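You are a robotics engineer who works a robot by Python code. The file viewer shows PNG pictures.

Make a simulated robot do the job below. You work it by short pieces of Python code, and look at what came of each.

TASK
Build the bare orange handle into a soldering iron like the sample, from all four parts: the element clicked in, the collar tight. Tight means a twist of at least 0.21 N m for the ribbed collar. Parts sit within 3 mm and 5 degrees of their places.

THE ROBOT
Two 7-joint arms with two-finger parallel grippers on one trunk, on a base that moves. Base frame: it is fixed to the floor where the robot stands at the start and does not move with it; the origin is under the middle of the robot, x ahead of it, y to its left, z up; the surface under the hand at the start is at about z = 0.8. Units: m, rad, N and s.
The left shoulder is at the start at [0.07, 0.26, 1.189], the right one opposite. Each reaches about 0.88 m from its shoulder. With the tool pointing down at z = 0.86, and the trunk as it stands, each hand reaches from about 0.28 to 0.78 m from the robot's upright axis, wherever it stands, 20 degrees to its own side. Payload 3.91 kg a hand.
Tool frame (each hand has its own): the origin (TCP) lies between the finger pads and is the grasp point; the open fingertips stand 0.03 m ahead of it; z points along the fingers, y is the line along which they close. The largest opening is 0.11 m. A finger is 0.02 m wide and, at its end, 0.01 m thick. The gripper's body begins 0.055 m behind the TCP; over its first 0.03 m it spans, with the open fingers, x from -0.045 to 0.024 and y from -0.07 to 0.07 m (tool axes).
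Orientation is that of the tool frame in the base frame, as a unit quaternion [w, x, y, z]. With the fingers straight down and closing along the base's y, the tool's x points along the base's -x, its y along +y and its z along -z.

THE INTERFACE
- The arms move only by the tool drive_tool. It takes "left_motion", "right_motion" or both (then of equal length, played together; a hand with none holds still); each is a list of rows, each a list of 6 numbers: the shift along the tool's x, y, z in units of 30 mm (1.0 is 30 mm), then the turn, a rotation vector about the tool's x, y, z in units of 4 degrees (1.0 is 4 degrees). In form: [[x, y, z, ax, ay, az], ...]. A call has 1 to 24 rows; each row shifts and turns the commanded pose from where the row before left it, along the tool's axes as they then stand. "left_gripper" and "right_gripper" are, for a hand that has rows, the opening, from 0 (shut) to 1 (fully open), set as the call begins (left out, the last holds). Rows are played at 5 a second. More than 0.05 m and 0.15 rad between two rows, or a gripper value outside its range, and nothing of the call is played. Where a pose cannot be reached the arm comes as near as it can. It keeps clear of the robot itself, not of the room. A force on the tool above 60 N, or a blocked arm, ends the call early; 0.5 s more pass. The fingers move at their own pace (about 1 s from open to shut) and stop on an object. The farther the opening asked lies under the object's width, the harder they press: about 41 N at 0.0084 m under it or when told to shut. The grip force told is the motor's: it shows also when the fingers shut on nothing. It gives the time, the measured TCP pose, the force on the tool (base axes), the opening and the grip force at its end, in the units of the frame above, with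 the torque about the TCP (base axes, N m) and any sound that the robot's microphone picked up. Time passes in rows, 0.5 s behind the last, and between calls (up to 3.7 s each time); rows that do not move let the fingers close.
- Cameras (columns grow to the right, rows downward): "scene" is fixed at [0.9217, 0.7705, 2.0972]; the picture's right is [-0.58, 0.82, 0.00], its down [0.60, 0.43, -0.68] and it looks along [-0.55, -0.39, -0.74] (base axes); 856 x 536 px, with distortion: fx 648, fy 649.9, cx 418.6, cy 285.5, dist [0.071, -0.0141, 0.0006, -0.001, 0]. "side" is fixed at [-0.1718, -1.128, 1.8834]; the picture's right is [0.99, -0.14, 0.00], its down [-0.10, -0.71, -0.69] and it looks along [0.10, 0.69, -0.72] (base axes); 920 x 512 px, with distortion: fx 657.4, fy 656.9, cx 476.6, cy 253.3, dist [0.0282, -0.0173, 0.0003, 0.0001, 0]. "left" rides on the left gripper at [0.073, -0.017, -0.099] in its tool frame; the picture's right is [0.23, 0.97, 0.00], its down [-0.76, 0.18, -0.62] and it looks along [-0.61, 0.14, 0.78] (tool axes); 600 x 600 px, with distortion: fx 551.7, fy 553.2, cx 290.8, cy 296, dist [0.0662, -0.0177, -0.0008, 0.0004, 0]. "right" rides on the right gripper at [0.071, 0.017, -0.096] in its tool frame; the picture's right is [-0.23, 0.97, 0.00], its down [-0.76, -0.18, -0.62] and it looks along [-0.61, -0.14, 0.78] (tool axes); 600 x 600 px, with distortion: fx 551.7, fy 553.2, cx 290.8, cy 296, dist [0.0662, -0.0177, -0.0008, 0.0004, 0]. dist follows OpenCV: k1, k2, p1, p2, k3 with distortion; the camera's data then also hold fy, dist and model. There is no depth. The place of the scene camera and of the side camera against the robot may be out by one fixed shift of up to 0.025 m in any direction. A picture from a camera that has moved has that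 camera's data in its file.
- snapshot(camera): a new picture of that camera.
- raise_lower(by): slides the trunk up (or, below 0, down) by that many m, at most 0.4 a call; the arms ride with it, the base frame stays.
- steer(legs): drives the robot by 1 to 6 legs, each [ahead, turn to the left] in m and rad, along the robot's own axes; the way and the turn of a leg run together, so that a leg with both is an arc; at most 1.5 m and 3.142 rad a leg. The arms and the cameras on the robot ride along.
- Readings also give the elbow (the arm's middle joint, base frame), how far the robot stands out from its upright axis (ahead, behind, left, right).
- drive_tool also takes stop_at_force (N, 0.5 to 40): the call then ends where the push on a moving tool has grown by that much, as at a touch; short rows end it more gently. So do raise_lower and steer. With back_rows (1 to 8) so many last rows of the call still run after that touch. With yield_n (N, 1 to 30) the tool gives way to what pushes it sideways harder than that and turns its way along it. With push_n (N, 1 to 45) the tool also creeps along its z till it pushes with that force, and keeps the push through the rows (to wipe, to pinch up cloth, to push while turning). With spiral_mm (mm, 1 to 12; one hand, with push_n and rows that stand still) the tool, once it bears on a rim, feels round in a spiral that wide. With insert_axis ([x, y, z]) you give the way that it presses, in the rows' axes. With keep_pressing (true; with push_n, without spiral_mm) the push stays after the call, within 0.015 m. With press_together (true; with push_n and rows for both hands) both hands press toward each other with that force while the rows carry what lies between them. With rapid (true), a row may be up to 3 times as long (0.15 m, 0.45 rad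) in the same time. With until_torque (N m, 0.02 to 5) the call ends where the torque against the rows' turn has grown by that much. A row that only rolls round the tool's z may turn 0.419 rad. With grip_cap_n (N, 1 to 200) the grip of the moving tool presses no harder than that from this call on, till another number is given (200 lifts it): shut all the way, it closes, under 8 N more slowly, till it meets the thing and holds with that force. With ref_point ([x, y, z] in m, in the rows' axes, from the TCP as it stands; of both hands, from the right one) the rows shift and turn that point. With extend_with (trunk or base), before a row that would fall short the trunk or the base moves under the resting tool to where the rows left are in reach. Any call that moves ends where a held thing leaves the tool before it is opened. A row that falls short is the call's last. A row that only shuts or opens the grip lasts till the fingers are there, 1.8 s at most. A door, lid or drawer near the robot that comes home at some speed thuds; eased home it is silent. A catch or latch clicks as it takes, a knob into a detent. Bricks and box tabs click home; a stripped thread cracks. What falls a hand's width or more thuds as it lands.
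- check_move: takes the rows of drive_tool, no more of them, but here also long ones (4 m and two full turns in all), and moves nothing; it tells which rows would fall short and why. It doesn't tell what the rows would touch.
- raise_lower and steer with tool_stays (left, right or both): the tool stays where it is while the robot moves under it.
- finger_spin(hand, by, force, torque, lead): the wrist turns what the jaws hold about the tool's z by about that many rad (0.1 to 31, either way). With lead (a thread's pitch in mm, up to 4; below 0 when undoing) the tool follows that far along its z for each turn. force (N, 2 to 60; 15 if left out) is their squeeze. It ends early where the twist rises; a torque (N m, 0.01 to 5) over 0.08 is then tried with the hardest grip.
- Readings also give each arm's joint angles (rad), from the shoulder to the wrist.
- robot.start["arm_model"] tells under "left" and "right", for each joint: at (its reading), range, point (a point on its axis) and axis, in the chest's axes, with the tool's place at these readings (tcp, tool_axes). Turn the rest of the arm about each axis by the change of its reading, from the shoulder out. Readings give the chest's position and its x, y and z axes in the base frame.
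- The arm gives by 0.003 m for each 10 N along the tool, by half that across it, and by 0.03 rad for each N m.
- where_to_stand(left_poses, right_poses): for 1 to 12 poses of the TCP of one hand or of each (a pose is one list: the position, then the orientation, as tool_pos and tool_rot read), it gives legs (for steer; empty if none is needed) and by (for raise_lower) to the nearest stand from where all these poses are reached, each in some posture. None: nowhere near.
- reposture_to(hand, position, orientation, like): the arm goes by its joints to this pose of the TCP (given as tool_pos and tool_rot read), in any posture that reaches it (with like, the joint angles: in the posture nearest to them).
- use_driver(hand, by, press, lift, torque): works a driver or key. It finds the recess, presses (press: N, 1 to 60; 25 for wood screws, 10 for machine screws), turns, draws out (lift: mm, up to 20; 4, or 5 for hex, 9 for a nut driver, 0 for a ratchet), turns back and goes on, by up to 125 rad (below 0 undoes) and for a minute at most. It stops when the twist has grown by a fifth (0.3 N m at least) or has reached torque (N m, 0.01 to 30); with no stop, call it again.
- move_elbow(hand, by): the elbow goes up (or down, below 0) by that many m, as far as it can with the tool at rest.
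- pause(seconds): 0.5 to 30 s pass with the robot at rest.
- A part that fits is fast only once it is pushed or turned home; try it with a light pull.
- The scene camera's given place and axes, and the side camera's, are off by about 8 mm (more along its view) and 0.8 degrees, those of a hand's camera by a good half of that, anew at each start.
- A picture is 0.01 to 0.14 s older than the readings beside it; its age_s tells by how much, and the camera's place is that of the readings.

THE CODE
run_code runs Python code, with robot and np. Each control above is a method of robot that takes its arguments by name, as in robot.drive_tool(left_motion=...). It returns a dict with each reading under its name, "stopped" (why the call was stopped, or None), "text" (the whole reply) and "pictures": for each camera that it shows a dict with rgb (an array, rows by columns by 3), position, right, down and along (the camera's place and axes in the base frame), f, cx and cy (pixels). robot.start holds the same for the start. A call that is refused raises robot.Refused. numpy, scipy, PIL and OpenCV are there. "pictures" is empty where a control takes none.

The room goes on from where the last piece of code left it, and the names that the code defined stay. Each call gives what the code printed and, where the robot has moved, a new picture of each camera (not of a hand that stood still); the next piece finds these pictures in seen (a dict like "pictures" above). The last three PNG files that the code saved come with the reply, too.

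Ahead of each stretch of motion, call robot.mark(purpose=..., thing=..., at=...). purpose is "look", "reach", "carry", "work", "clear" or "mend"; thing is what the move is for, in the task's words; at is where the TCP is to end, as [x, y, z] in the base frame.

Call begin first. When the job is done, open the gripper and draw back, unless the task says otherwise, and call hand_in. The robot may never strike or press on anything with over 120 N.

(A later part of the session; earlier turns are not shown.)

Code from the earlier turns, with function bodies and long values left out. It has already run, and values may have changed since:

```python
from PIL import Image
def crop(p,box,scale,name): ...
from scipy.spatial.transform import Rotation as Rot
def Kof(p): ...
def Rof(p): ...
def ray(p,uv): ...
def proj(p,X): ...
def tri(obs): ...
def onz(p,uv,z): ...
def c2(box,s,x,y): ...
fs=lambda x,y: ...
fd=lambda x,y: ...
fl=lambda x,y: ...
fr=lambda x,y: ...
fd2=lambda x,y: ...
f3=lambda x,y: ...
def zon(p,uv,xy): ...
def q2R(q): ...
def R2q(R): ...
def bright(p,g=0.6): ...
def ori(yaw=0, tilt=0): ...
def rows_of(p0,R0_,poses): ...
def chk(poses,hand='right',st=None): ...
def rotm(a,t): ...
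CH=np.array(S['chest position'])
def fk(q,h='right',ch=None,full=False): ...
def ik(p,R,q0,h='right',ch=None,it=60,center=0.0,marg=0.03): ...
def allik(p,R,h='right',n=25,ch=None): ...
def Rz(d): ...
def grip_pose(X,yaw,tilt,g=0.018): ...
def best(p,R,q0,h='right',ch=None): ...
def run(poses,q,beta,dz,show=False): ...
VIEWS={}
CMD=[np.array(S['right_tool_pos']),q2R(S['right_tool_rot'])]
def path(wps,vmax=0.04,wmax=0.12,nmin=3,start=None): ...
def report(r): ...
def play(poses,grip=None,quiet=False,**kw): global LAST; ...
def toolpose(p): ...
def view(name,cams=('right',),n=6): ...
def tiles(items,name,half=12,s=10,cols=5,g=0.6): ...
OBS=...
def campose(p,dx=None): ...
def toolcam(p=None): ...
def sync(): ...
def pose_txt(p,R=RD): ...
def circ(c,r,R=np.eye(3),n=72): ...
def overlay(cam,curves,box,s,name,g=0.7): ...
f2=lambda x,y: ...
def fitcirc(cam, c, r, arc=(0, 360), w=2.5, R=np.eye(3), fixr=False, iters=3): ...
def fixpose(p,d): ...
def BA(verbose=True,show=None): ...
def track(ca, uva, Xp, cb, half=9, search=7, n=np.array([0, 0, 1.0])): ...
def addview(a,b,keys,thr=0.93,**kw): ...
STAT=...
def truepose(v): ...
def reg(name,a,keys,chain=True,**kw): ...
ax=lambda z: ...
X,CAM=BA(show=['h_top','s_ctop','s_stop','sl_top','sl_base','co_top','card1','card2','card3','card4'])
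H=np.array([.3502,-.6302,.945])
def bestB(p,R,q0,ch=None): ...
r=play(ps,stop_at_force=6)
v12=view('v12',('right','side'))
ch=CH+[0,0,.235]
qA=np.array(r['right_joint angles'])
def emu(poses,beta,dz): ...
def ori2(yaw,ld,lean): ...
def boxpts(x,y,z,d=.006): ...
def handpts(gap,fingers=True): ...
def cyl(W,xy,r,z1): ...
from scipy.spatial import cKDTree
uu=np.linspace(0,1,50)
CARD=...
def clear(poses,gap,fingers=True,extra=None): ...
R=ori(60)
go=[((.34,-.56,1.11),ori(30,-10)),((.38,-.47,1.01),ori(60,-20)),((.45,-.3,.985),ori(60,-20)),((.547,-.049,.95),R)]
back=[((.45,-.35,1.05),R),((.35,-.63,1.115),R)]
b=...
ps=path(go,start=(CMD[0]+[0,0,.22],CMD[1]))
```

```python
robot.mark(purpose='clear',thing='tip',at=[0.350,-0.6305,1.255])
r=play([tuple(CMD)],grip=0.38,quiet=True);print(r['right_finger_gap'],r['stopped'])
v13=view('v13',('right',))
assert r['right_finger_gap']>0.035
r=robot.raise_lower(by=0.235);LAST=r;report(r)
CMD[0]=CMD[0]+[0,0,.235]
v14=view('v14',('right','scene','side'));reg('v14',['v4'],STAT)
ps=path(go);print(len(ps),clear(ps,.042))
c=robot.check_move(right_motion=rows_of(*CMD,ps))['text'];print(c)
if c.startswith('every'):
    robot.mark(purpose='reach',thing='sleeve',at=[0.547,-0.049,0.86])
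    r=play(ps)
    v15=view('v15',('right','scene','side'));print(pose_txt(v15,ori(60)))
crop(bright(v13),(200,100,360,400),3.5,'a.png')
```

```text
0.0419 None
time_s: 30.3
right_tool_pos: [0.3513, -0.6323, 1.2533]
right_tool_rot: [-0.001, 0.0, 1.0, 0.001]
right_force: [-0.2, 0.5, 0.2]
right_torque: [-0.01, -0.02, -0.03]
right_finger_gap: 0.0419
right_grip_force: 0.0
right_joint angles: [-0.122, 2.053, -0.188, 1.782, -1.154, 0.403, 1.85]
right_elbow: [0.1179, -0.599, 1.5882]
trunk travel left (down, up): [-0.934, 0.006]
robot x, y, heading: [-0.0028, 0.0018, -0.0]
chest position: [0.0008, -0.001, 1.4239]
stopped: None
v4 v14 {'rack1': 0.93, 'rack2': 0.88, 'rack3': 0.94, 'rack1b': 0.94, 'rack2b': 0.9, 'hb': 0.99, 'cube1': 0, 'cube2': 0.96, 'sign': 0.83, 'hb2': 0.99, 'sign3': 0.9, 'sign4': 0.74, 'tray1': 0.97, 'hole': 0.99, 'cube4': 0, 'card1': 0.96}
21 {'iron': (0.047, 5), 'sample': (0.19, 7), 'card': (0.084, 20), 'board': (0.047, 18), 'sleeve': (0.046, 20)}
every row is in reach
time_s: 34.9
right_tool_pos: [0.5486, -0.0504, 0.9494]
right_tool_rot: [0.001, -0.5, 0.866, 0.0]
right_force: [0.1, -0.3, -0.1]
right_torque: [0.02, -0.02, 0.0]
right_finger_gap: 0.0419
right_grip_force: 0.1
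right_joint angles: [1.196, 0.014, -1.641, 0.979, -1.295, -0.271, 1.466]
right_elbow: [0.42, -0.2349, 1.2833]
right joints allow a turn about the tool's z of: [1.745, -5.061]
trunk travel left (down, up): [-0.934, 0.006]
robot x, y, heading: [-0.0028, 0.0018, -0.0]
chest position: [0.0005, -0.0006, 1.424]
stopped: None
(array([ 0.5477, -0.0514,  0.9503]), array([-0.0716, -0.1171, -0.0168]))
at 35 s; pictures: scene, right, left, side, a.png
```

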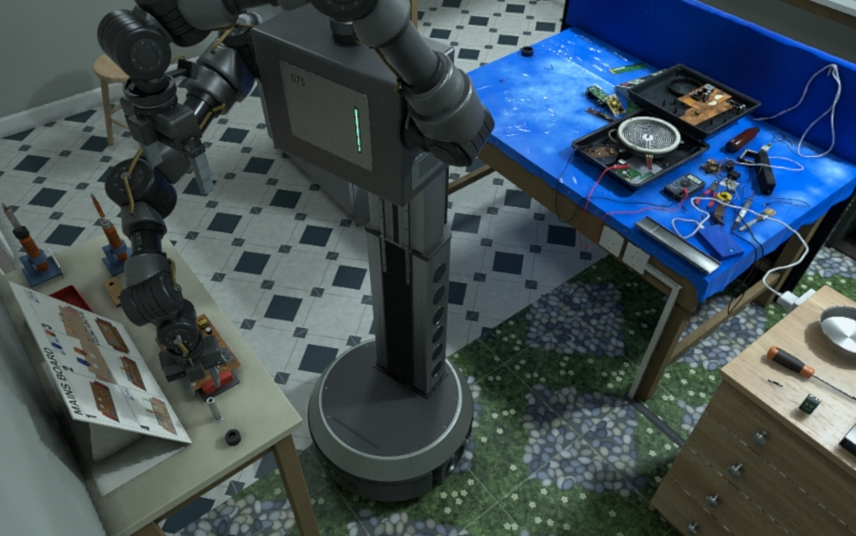

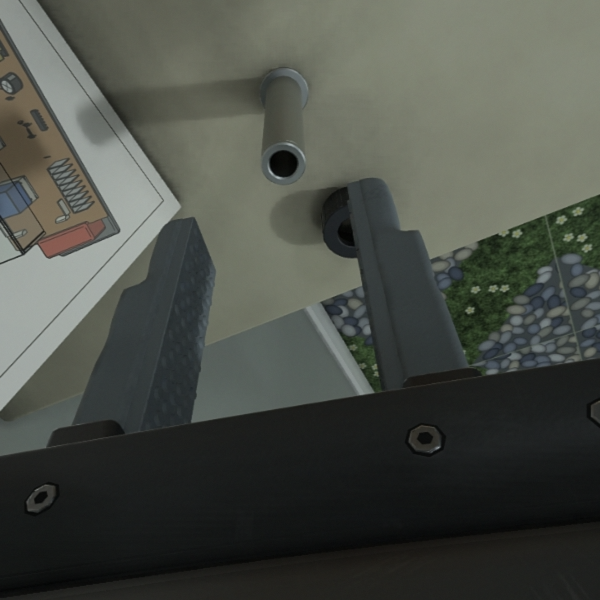

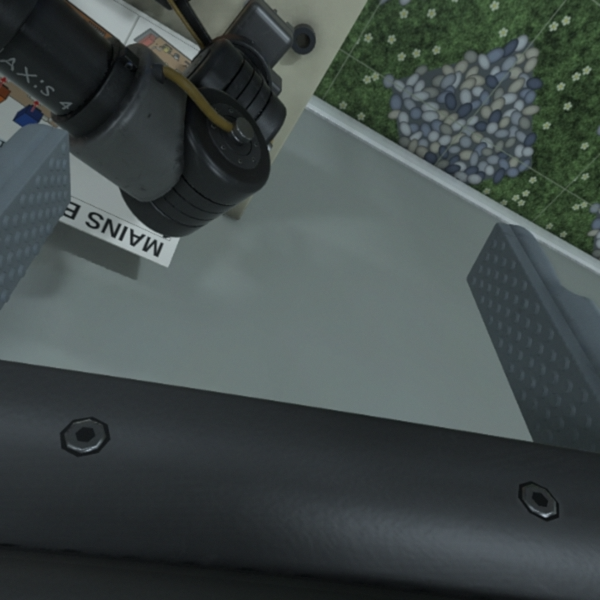

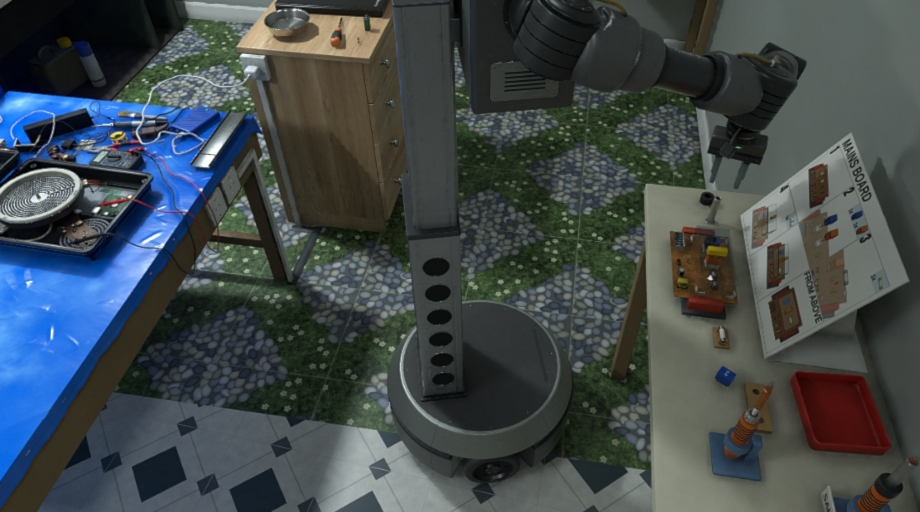

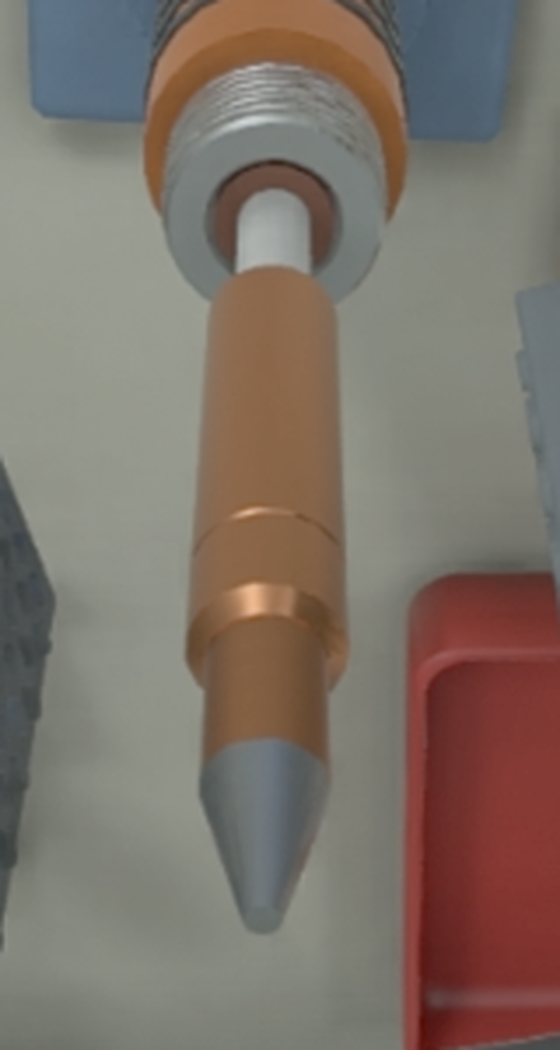

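```python
reg('v15',[],[])
c15=campose(v15)
a=fitcirc(c15,onz(c15,(283.5,163.5),.8755),.0078,w=3);b_=fitcirc(c15,onz(c15,(283.5,163.5),.8755),.005,w=2)
f=fitcirc(c15,onz(c15,(285,92),.8),.0108,arc=(150,330),w=3)
print(a,b_,f)
OBS['sl_top']['v15']=tuple(proj(c15,b_[0])[0]);OBS['card2']['v15']=(180.5,206.5)
X,CAM=BA(show=['h_top','sl_top','sl_base','co_top','card2'])
print(truepose('v15')[0],truepose('v14')[0])
overlay(c15,[circ(a[0],a[1]),circ(f[0],f[1]),circ(X['co_top'],.016),circ(X['card2'],.0003)],(160,55,400,275),4.5,'a.png')
R=ori(60)
print(robot.check_move(right_motion=rows_of(*CMD,[((.547,-.049,.87),R),((.547,-.049,.86),R),((.547,-.049,.95),R),((.45,-.35,1.05),R),((.35,-.63,1.115),R),((.35,-.63,1.0),R)]))['text'])
```

```text
(array([ 0.5474, -0.0489,  0.8755]), np.float64(0.007880533775557008), np.float64(0.2012839484067448)) (array([ 0.5471, -0.0491,  0.8755]), np.float64(0.005000751200016501), np.float64(0.10299758592799653)) (array([ 0.5481, -0.0479,  0.8   ]), np.float64(0.01089483003066019), np.float64(0.20011696281191135))
cal [ 0.0104  0.0058 -0.0096  0.0007  0.0042  0.0065 -0.0002  0.0008  0.0002] 
sd  [0.0004 0.0003 0.0006 0.0018 0.0015 0.0014 0.0001 0.0001 0.0028] cost 56.523881278405725
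[[-0.2, -0.3], [0.3, 0.2], [0.2, 0.4], [-0.1, -2.7], [0.2, 0.0], [-0.1, 1.5], [-0.3, 0.6], [-0.1, -0.6], [0.1, -0.1]]
v0 [ 0.     -0.0001 -0.0001 -0.0002  0.0001 -0.0003] {}
v0_left [-0.0003  0.0006  0.0051  0.0018 -0.0001 -0.0041] {}
v0_scene [-0.0021  0.0065  0.0003  0.0002  0.0013  0.0041] {}
v0_side [ 0.0069  0.0138  0.0062 -0.0008  0.001   0.0031] {}
v1 [ 0.0003 -0.      0.0004 -0.0009 -0.0003 -0.0002] {}
v10 [-0.0002  0.0002  0.0001  0.0004  0.0004  0.0006] {}
v11 [ 0.0002  0.0006  0.0003  0.0014 -0.0012  0.0011] {}
v14 [-0.      0.0001 -0.      0.001  -0.0001  0.0003] {'rack1b': (0.1, 1.1)}
v15 [-0.      0.      0.     -0.     -0.0001 -0.    ] {}
v2 [ 0.0003 -0.0003  0.0001  0.0011 -0.0004 -0.0008] {'hb': (1.2, 0.8)}
v4 [-0.0001 -0.0004 -0.0002  0.0003  0.0008 -0.    ] {}
v5 [-0.0006 -0.     -0.0004 -0.0009  0.0016 -0.0005] {}
v6 [ 0.0007 -0.0005  0.     -0.002  -0.0013 -0.0011] {}
v8 [-0.0007  0.0004 -0.0002  0.0002  0.0004  0.0001] {}
h_top [ 0.3502 -0.6302  0.9456] [0.0006 0.0003 0.0014]
sl_top [ 0.5472 -0.0489  0.8752] [0.0009 0.0008 0.0022]
sl_base [ 0.5467 -0.0486  0.8021] [0.0012 0.001  0.0024]
co_top [0.5637 0.0209 0.8204] [0.0013 0.0013 0.0025]
card2 [ 0.6234 -0.0451  0.8073] [0.0013 0.0008 0.0022]
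[ 0.5477 -0.0503  0.9499] [ 0.3504 -0.6311  1.2539]
every row is in reach
at 35 s; pictures: scene, side, a.png
```

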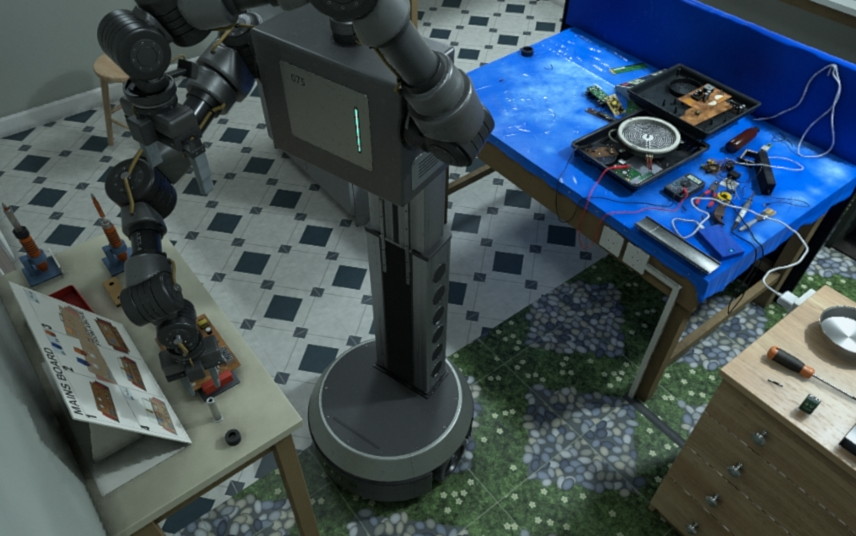

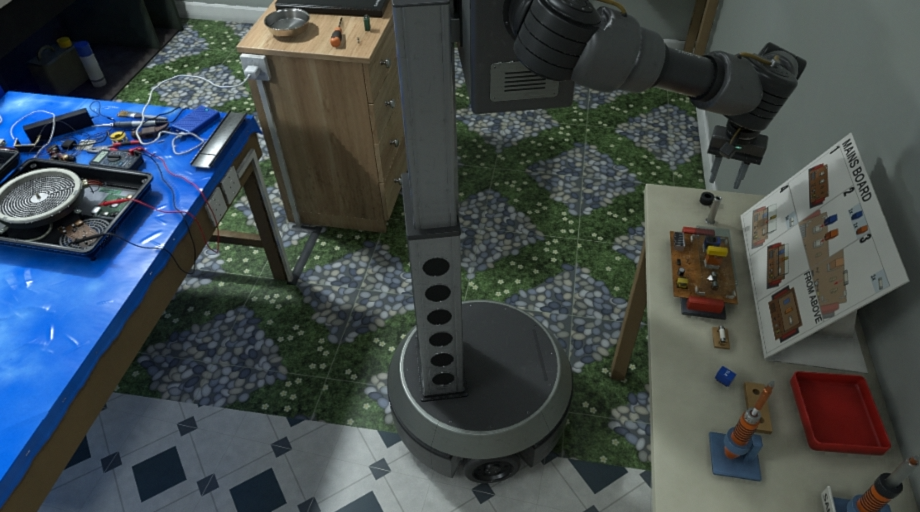

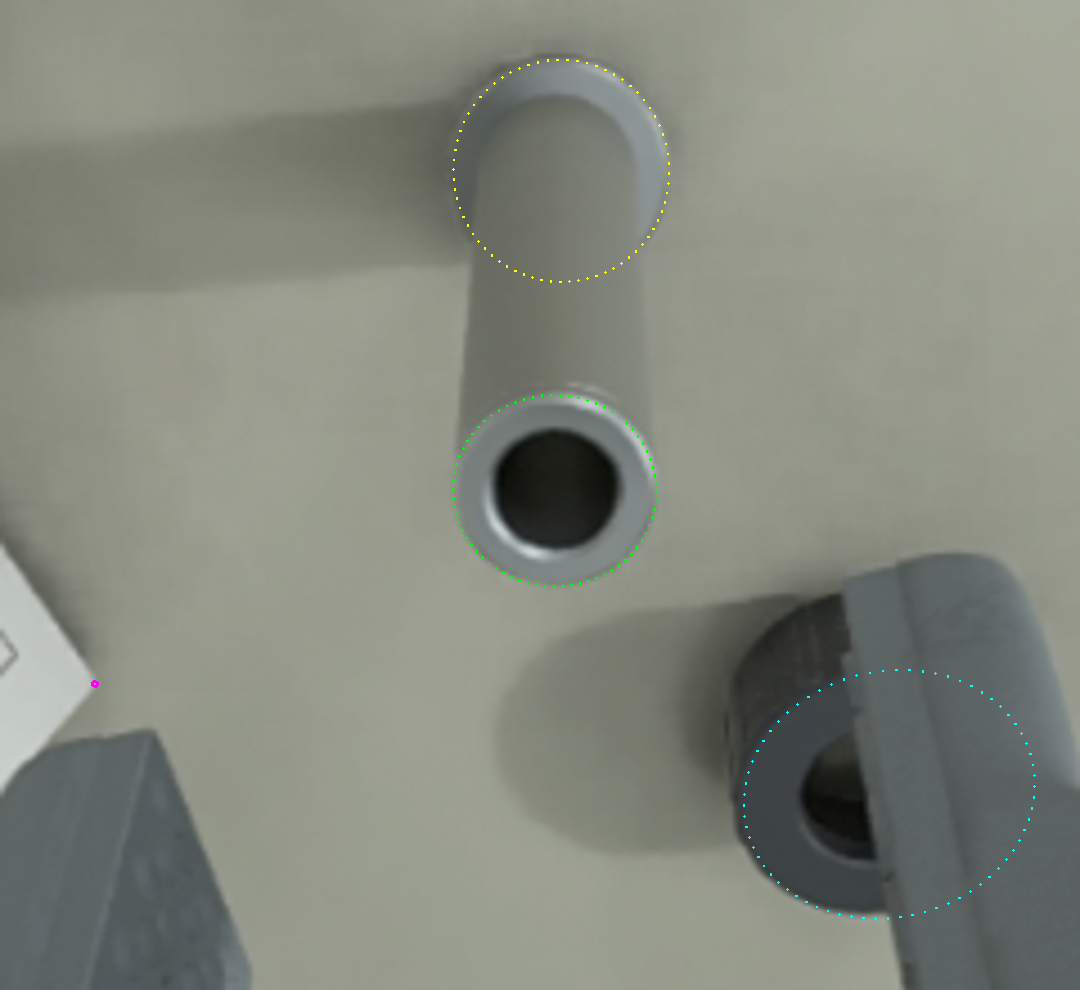

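```python
CMD[:]=[truepose('v15')[0],ori(60)]
r=play(path([((.5473,-.0488,.91),ori(60)),((.5473,-.0488,.864),ori(60))],vmax=0.02))
v16=view('v16',('right',));print(pose_txt(v16,ori(60)))
reg('v16',[],[]);c16=campose(v16)
b_=fitcirc(c16,X['sl_top'],.005,w=6,iters=5);f=fitcirc(c16,np.r_[X['sl_top'][:2],.802],.0109,arc=(150,330),w=3);print(b_,f)
print('in tool',v16['tR'].T@(b_[0]-v16['tp']),v16['tR'].T@(f[0]-v16['tp']))
overlay(c16,[circ(b_[0],b_[1]),circ(f[0],f[1]),circ(X['co_top'],.016),circ(X['card2'],.0003)],(100,140,420,400),3.5,'a.png')
```

```text
time_s: 36.5
right_tool_pos: [0.5477, -0.0474, 0.8644]
right_tool_rot: [0.0, -0.5, 0.866, 0.0]
right_force: [0.0, -0.1, 0.2]
right_torque: [0.01, 0.0, -0.03]
right_finger_gap: 0.0419
right_grip_force: 0.1
right_joint angles: [1.068, -0.119, -1.737, 0.59, -1.1, -0.194, 1.229]
right_elbow: [0.3933, -0.186, 1.2378]
right joints allow a turn about the tool's z of: [3.491, -4.887]
trunk travel left (down, up): [-0.934, 0.006]
robot x, y, heading: [-0.0028, 0.0018, -0.0]
chest position: [0.0005, -0.0001, 1.4229]
stopped: None
(array([ 0.5463, -0.0477,  0.8657]), array([-0.0828,  0.0329, -0.0514]))
(array([ 0.5459, -0.0495,  0.8752]), np.float64(0.004935345564405311), np.float64(0.11764559975340713)) (array([ 0.5473, -0.0489,  0.802 ]), np.float64(0.010772449465872955), np.float64(0.2857126220594389))
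in tool [ 0.0019  0.0003 -0.0105] [ 0.0006 -0.0006  0.0627]
at 37 s; pictures: scene, right, side, a.png
```

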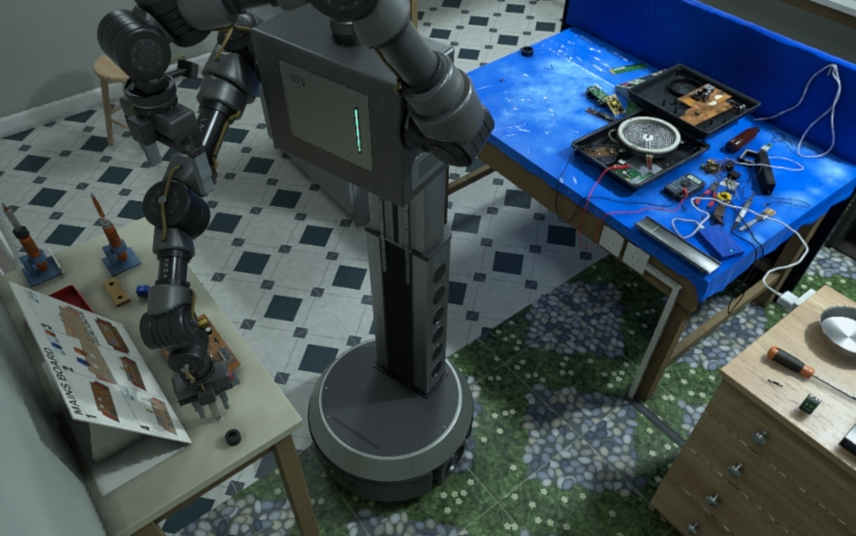

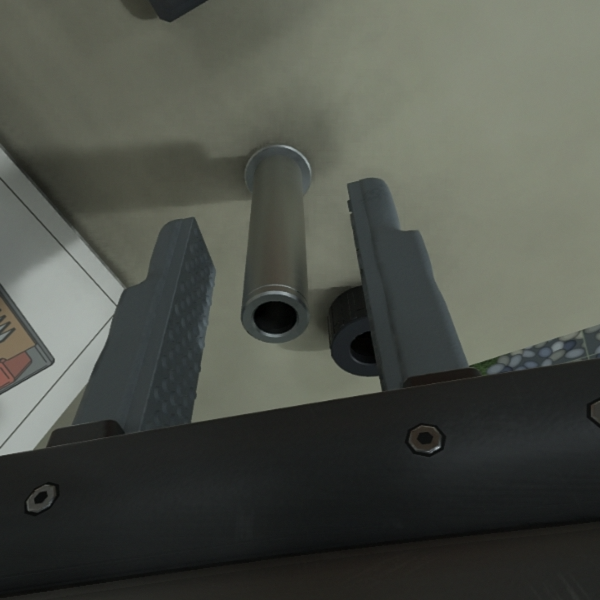

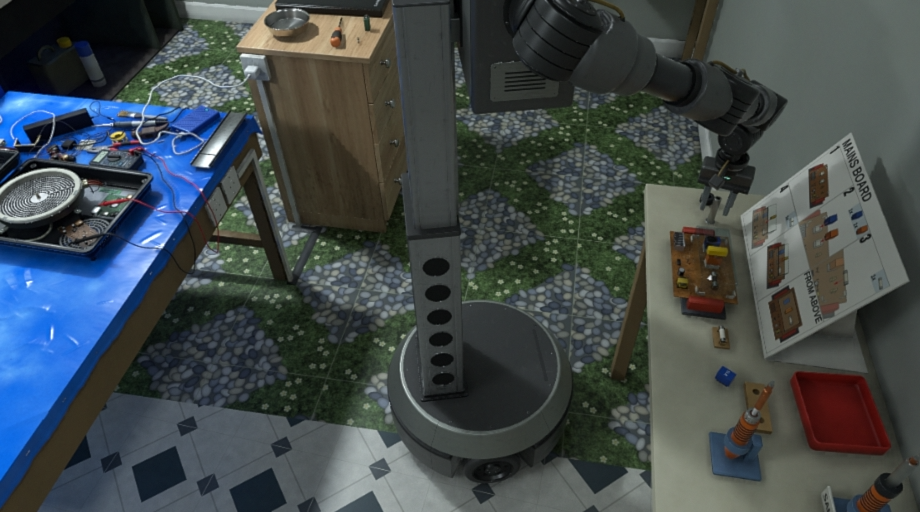

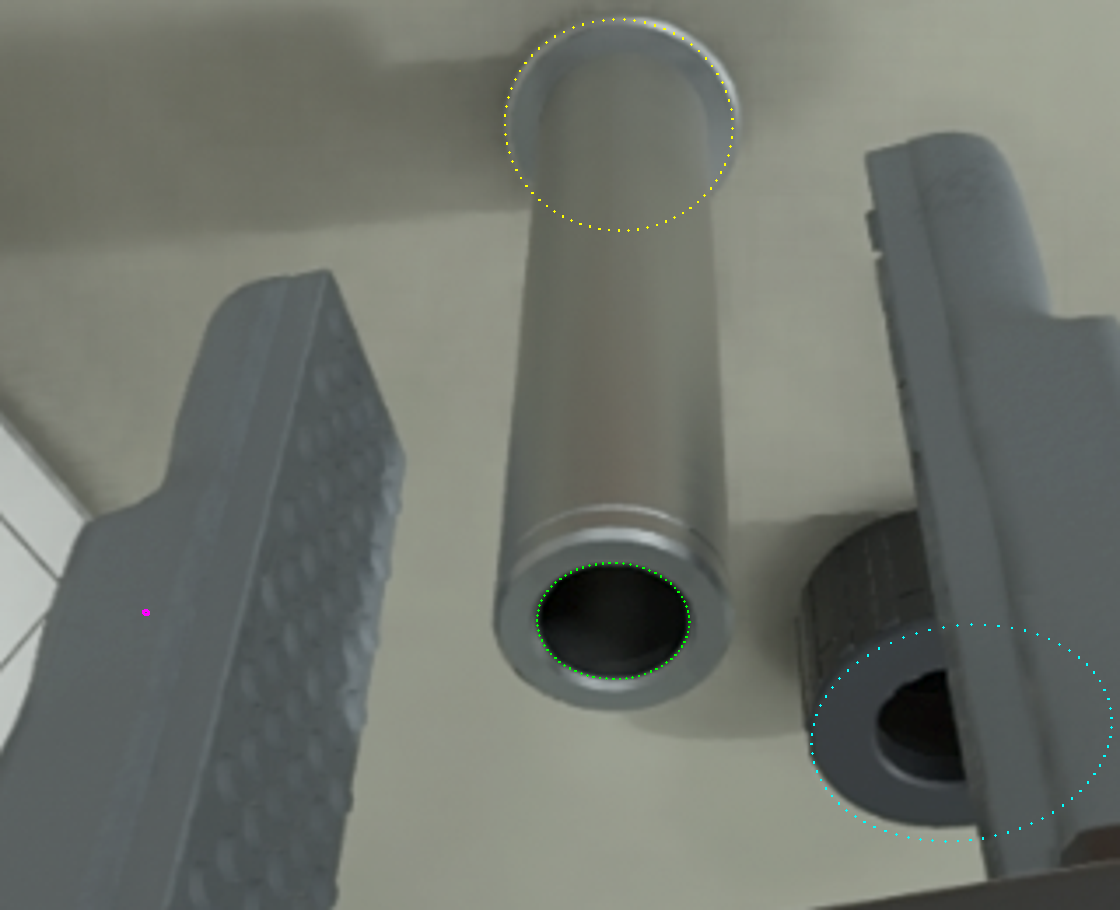

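```python
OBS['sl_top']['v16']=tuple(proj(c16,b_[0])[0])
r=play([tuple(CMD)],grip=0.0,grip_cap_n=30)
v17=view('v17',('right',))
assert 0.012<r['right_finger_gap']<0.017
R=ori(60)
ps=path([((.5473,-.0488,.91),R),((.53,-.10,1.0),R),((.45,-.35,1.075),R),((.38,-.555,1.12),R),((.3502,-.6302,1.119),R)],vmax=0.04)
print(len(ps),clear(ps[3:],.016,extra=circ((0,0,.065),.011)))
c=robot.check_move(right_motion=rows_of(*CMD,ps))['text'];print(c)
if c.startswith('every'):
    robot.mark(purpose='carry',thing='sleeve',at=[0.350,-0.630,1.01])
    r=play(ps)
    v18=view('v18',('right','scene','side'));print(pose_txt(v18,R))
    Image.fromarray(np.hstack([np.array(crop(bright(v),(210,60,350,370),3.5,'b.png')) for v in (v17,v18)])).save('b.png')
    crop(bright(VIEWS['v18_side']),(735,330,815,425),11,'c.png')
```

```text
time_s: 37.9
right_tool_pos: [0.5482, -0.0476, 0.864]
right_tool_rot: [0.0, -0.5, 0.866, 0.0]
right_force: [0.1, -1.0, 1.4]
right_mean force: [-0.04, 0.01, 0.41]
right_torque: [-0.04, 0.03, -0.02]
right_finger_gap: 0.0153
right_grip_force: 26.2
right_joint angles: [1.068, -0.122, -1.738, 0.579, -1.098, -0.188, 1.223]
right_elbow: [0.393, -0.184, 1.2392]
right joints allow a turn about the tool's z of: [3.491, -4.887]
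trunk travel left (down, up): [-0.934, 0.006]
robot x, y, heading: [-0.0028, 0.0018, -0.0]
chest position: [0.0003, -0.0002, 1.4229]
stopped: None
19 {'iron': (0.011, 14), 'sample': (0.165, 15), 'card': (0.112, 0), 'board': (0.045, 0), 'sleeve': (0.052, 0)}
every row is in reach
time_s: 42.1
right_tool_pos: [0.3494, -0.6287, 1.1173]
right_tool_rot: [-0.001, -0.5, 0.866, 0.001]
right_force: [-0.9, 0.2, -0.3]
right_torque: [-0.02, 0.02, 0.02]
right_finger_gap: 0.0152
right_grip_force: 25.8
right_joint angles: [1.784, 1.522, -1.95, 1.691, -1.407, -0.01, 0.691]
right_elbow: [0.1172, -0.6387, 1.4261]
right joints allow a turn about the tool's z of: [2.269, -3.665]
trunk travel left (down, up): [-0.934, 0.006]
robot x, y, heading: [-0.0028, 0.0018, -0.0]
chest position: [-0.0001, 0.0007, 1.4249]
stopped: None
(array([ 0.3472, -0.6289,  1.1182]), array([0.1056, 0.0044, 0.0202]))
at 42 s; pictures: scene, right, side, b.png, c.png
```

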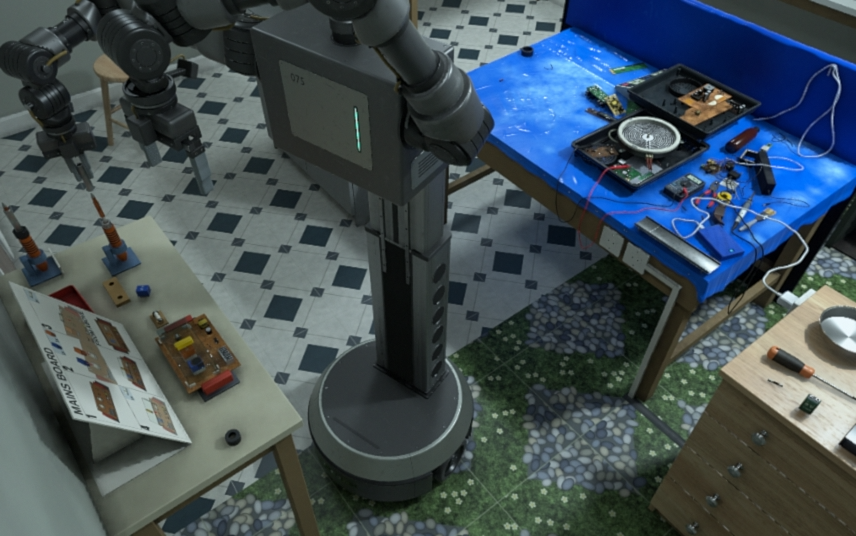

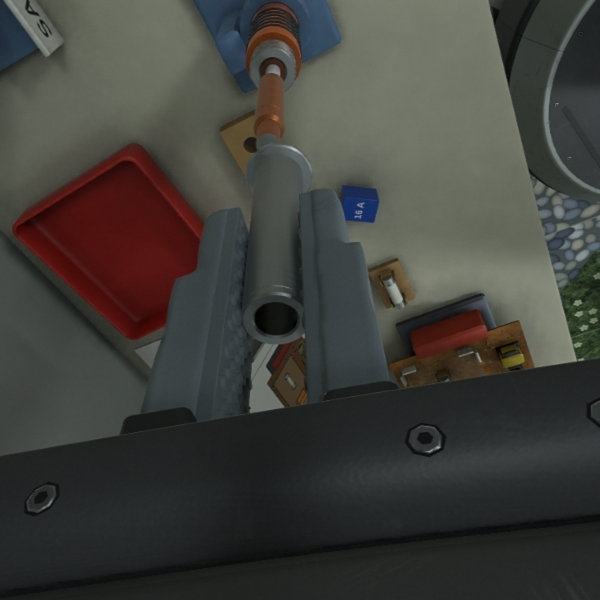

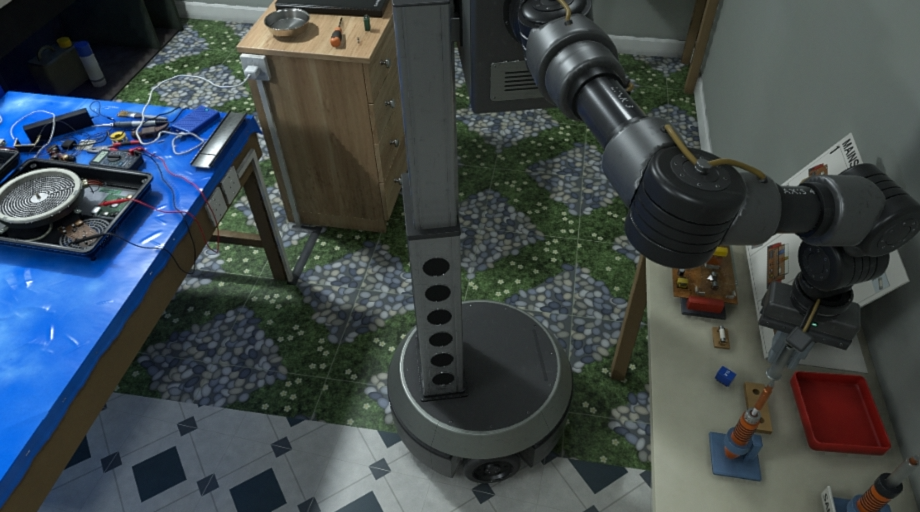

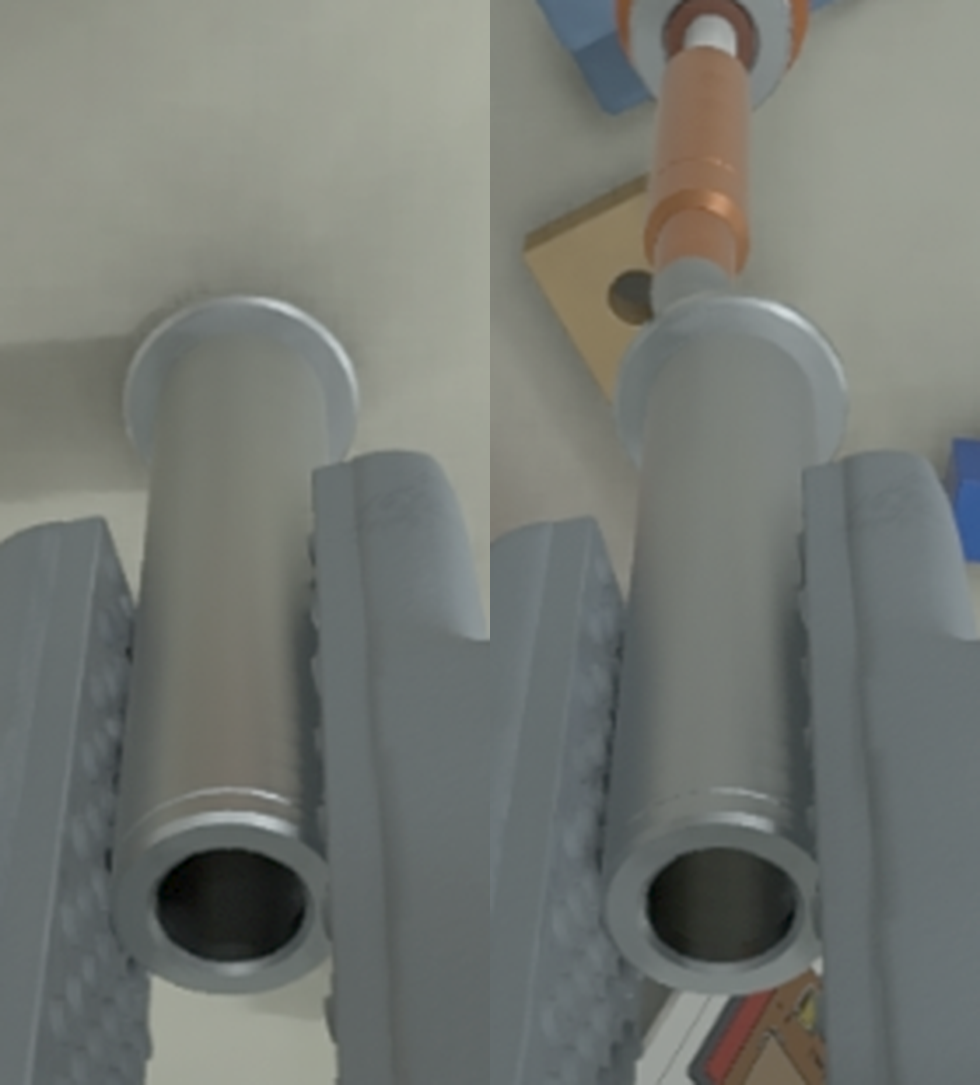

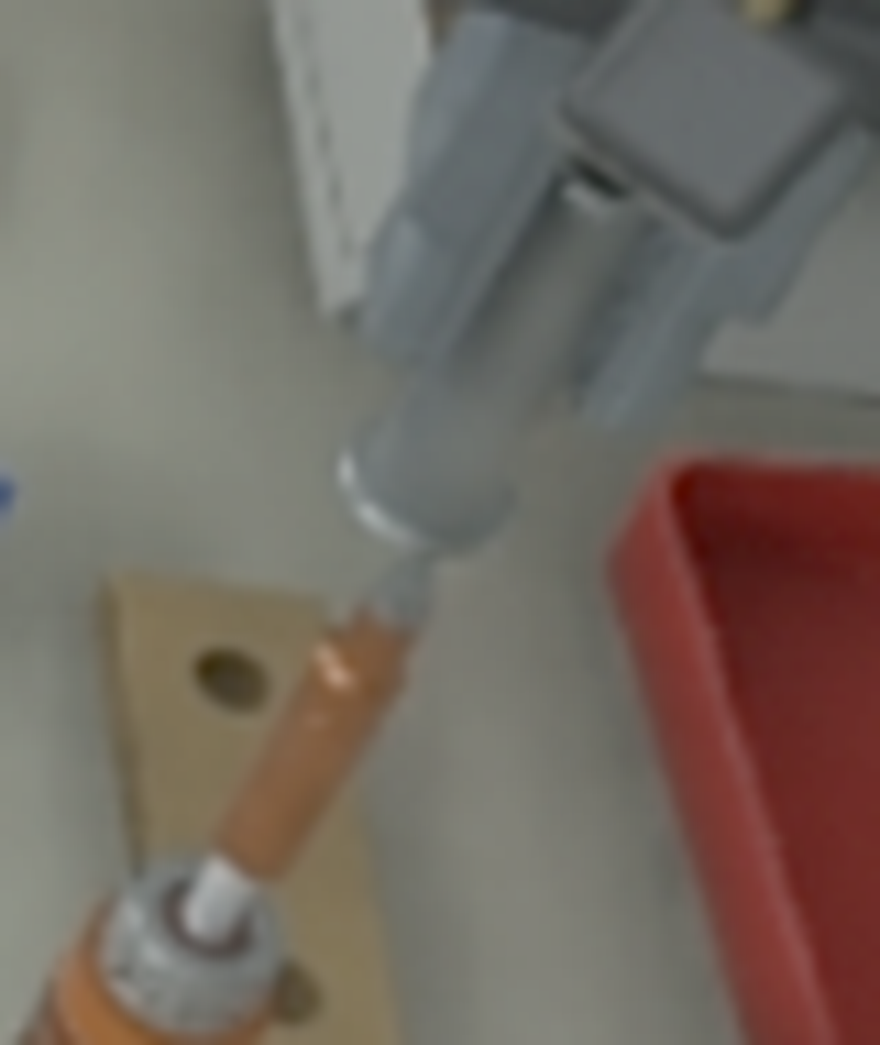

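```python
reg('v18',['v4','v10'],STAT,thr=0.9,search=8)
c18=campose(v18)
h=fitcirc(c18,X['h_top'],.0066,arc=(140,340),w=3,fixr=True);print(h)
OBS['h_top']['v18']=tuple(proj(c18,h[0])[0])
for nm,arc in [('v10',(60,300)),('v11',(60,300)),('v6',(90,270))]:
    h=fitcirc(CAM[nm],X['h_top'],.0066,arc=arc,w=2,fixr=True);print(nm,h);OBS['h_top'][nm]=tuple(proj(CAM[nm],h[0])[0])
v13['tp']=np.array([.3505,-.6306,1.0198]);addview('v5','v13',STAT)
h=fitcirc(campose(v13),X['h_top'],.0066,arc=(70,290),w=3,fixr=True);OBS['h_top']['v13']=tuple(proj(campose(v13),h[0])[0])
X,CAM=BA(show=['h_top','sl_top','co_top'])
c18=CAM['v18'];t,R=truepose('v18');print(t,truepose('v13')[0])
for z,r_ in [(1.0135,.0058),(1.0285,.0043)]:
    a=fitcirc(c18,(.352,-.6305,z),r_,arc=(160,320),w=3);b_=fitcirc(CAM['v13'],(.352,-.6305,z),r_,arc=(100,250),w=3);print(a,b_)
    print(' tri',tri([(c18,tuple(proj(c18,a[0])[0])),(CAM['v13'],tuple(proj(CAM['v13'],b_[0])[0]))]))
tcm=toolcam(v18)
t16,R16=truepose('v16');st=R16.T@(X['sl_top']-t16);print('sleeve top in tool',st)
s1=fitcirc(tcm,st,.005);s2=fitcirc(tcm,(0,0,st[2]+.072),.0109,arc=(-100,100));print(s1,s2)
overlay(c18,[circ(X['h_top'],.0066),circ(a[0],a[1]),circ(t+R@s2[0],s2[1])],(230,40,330,200),7,'a.png')
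```

```text
v4 v18 {'rack1': 0.66, 'rack2': 0.55, 'rack3': 0.94, 'rack1b': 0.58, 'rack2b': 0.72, 'hb': 0.98, 'cube1': 0.98, 'cube2': 0.87, 'sign': 0.89, 'hb2': 0, 'sign3': 0, 'sign4': 0, 'tray1': 0.32, 'hole': 0.8, 'cube4': 0.97, 'card1': 0.36}
v10 v18 {'rack1': 0.69, 'rack2': 0.55, 'rack1b': 0.58, 'rack2b': 0.69, 'cube2': 0.88, 'hb2': 0, 'sign3': 0, 'sign4': 0, 'tray1': 0.29, 'hole': 0.81, 'card1': 0.33}
(array([ 0.3512, -0.6323,  0.9456]), np.float64(0.006600000067225211), np.float64(0.13167184427038375))
v10 (array([ 0.3502, -0.6305,  0.9456]), np.float64(0.006600000354010972), np.float64(0.17471217435226863))
v11 (array([ 0.3502, -0.6305,  0.9456]), np.float64(0.006600000309553434), np.float64(0.29752572025386814))
v6 (array([ 0.3501, -0.6305,  0.9456]), np.float64(0.006600000224997135), np.float64(0.24920575609569184))
v5 v13 {'rack1': 0.98, 'rack2': 0.96, 'rack3': 0.5, 'rack1b': 0.98, 'rack2b': 0.97, 'hb': 0.99, 'cube1': 0.99, 'cube2': 1.0, 'sign': 0.18, 'hb2': 0.99, 'sign3': 0.99, 'sign4': 0.94, 'tray1': 0.99, 'hole': 0.98, 'cube4': 1.0}
cal [ 0.0104  0.0056 -0.0096  0.0008  0.0054  0.0068 -0.0003  0.0007  0.0022] 
sd  [0.0004 0.0002 0.0005 0.0016 0.0014 0.0013 0.0001 0.0001 0.0028] cost 67.97309970642819
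[[-0.4, -0.3], [0.0, 0.2], [0.3, 0.4], [0.0, -2.9], [0.3, -0.0], [-0.1, 1.3], [-0.4, 0.6], [0.2, -0.7], [-0.1, -0.1]]
v0 [-0.     -0.0001 -0.     -0.0007  0.0002 -0.0003] {}
v0_left [-0.0008  0.0018  0.0041  0.001  -0.001  -0.0048] {}
v0_scene [-0.0021  0.01   -0.0023 -0.0015  0.0015  0.0051] {}
v0_side [ 0.0086  0.0124  0.0043 -0.0003  0.0007  0.0049] {}
v1 [ 0.0005 -0.0001  0.0003 -0.0008 -0.0005 -0.0001] {}
v10 [-0.0002  0.      0.0002 -0.0001  0.0005  0.0007] {}
v11 [ 0.0002  0.0005  0.0004  0.001  -0.0012  0.0008] {}
v13 [-0.0002  0.0003 -0.0001 -0.0003 -0.0003  0.0003] {}
v14 [-0.      0.      0.      0.0004 -0.      0.0003] {'rack1b': (0.1, 1.1)}
v15 [-0.0003  0.     -0.0001  0.      0.0002  0.    ] {}
v16 [ 0.0003  0.      0.0002 -0.      0.      0.    ] {}
v18 [-0.0003  0.0007 -0.0001  0.0012  0.001   0.0001] {}
v2 [ 0.0005 -0.0003 -0.0001  0.0011 -0.0007 -0.0007] {'hb': (1.5, 0.9)}
v4 [-0.     -0.0007 -0.0001  0.0005  0.0011  0.0002] {}
v5 [-0.0006 -0.0004 -0.0003 -0.0005  0.0018 -0.0004] {}
v6 [ 0.0008 -0.0005  0.0001 -0.0023 -0.001  -0.0016] {}
v8 [-0.0006  0.0005 -0.0002  0.0003  0.0003  0.0001] {}
h_top [ 0.351  -0.6307  0.944 ] [0.0004 0.0002 0.0009]
sl_top [ 0.5475 -0.0482  0.8732] [0.0007 0.0007 0.0015]
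co_top [0.564  0.0217 0.8189] [0.0012 0.0012 0.002 ]
[ 0.3487 -0.6286  1.118 ] [ 0.3503 -0.6303  1.0197]
(array([ 0.3517, -0.6309,  1.0135]), np.float64(0.005978515866715368), np.float64(0.10498643354838097)) (array([ 0.352 , -0.631 ,  1.0135]), np.float64(0.005981024862777642), np.float64(0.1330645319183656))
 tri (array([ 0.3517, -0.631 ,  1.0138]), [0.0001, 0.0001])
(array([ 0.3518, -0.6311,  1.0285]), np.float64(0.0044721579312154034), np.float64(0.10210054589545578)) (array([ 0.3522, -0.631 ,  1.0285]), np.float64(0.004487855277039786), np.float64(0.15745855471710743))
 tri (array([ 0.3519, -0.631 ,  1.0287]), [0.0001, 0.0001])
sleeve top in tool [ 0.0001 -0.0002 -0.0083]
(array([-0.0002, -0.0001, -0.0083]), np.float64(0.005074678921712693), np.float64(0.10146968489777325)) (array([ 0.0007, -0.0002,  0.0637]), np.float64(0.01078205327938497), np.float64(0.5544489647060937))
at 42 s; pictures: a.png
```

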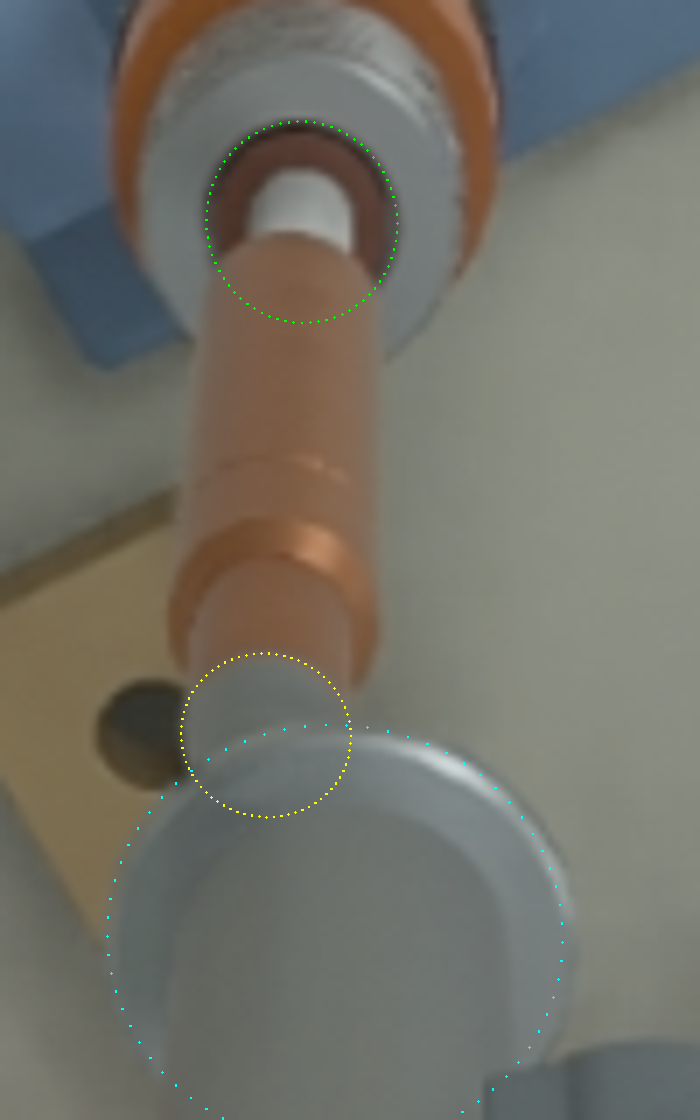

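```python
R=ori(60);CMD[:]=[np.array([.3492,-.6291,1.118]),R]
robot.mark(purpose='carry',thing='sleeve',at=[0.351,-0.631,1.009])
ps=[(np.array(p),R) for p in [(.3503,-.6300,1.115),(.3513,-.6308,1.110),(.3514,-.6309,1.104),(.3514,-.6309,1.098),(.3514,-.6309,1.092),(.3514,-.6309,1.087),(.3514,-.6309,1.084)]]
r=play(ps,stop_at_force=4)
v19=view('v19',('right',));print(pose_txt(v19,R))
def rel(v,feats):
    c=campose(v);o=[]
    for P_,r_,arc in feats:
        a=fitcirc(c,P_,r_,arc=arc,w=3.5,fixr=True,iters=5);o.append(a[0]);print('feature',np.array(P_),'=> tcp',v['tp']+np.array(P_)-a[0],round(a[2],2))
    return c,o
reg('v19',[],[])
c19,o=rel(v19,[(X['h_top'],.0066,(150,330)),((.3517,-.631,1.0138),.006,(170,310))])
overlay(c19,[circ(o[0],.0066),circ(o[1],.006)],(230,60,330,200),7,'a.png')
```

```text
time_s: 44.0
right_tool_pos: [0.3516, -0.6293, 1.0839]
right_tool_rot: [0.0, -0.5, 0.866, 0.0]
right_force: [0.9, 0.0, 0.1]
right_torque: [0.0, -0.01, -0.01]
right_finger_gap: 0.0152
right_grip_force: 25.3
right_joint angles: [1.696, 1.492, -1.991, 1.653, -1.278, -0.014, 0.679]
right_elbow: [0.1263, -0.6356, 1.4219]
right joints allow a turn about the tool's z of: [2.269, -3.665]
trunk travel left (down, up): [-0.934, 0.006]
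robot x, y, heading: [-0.0028, 0.0018, -0.0]
chest position: [-0.0003, 0.0005, 1.4249]
stopped: None
(array([ 0.3514, -0.631 ,  1.0841]), array([-0.0528,  0.0121, -0.1556]))
feature [ 0.351  -0.6307  0.944 ] => tcp [ 0.3522 -0.6298  1.084 ] 0.1
feature [ 0.3517 -0.631   1.0138] => tcp [ 0.3505 -0.6314  1.084 ] 0.85
at 44 s; pictures: scene, right, side, a.png
```

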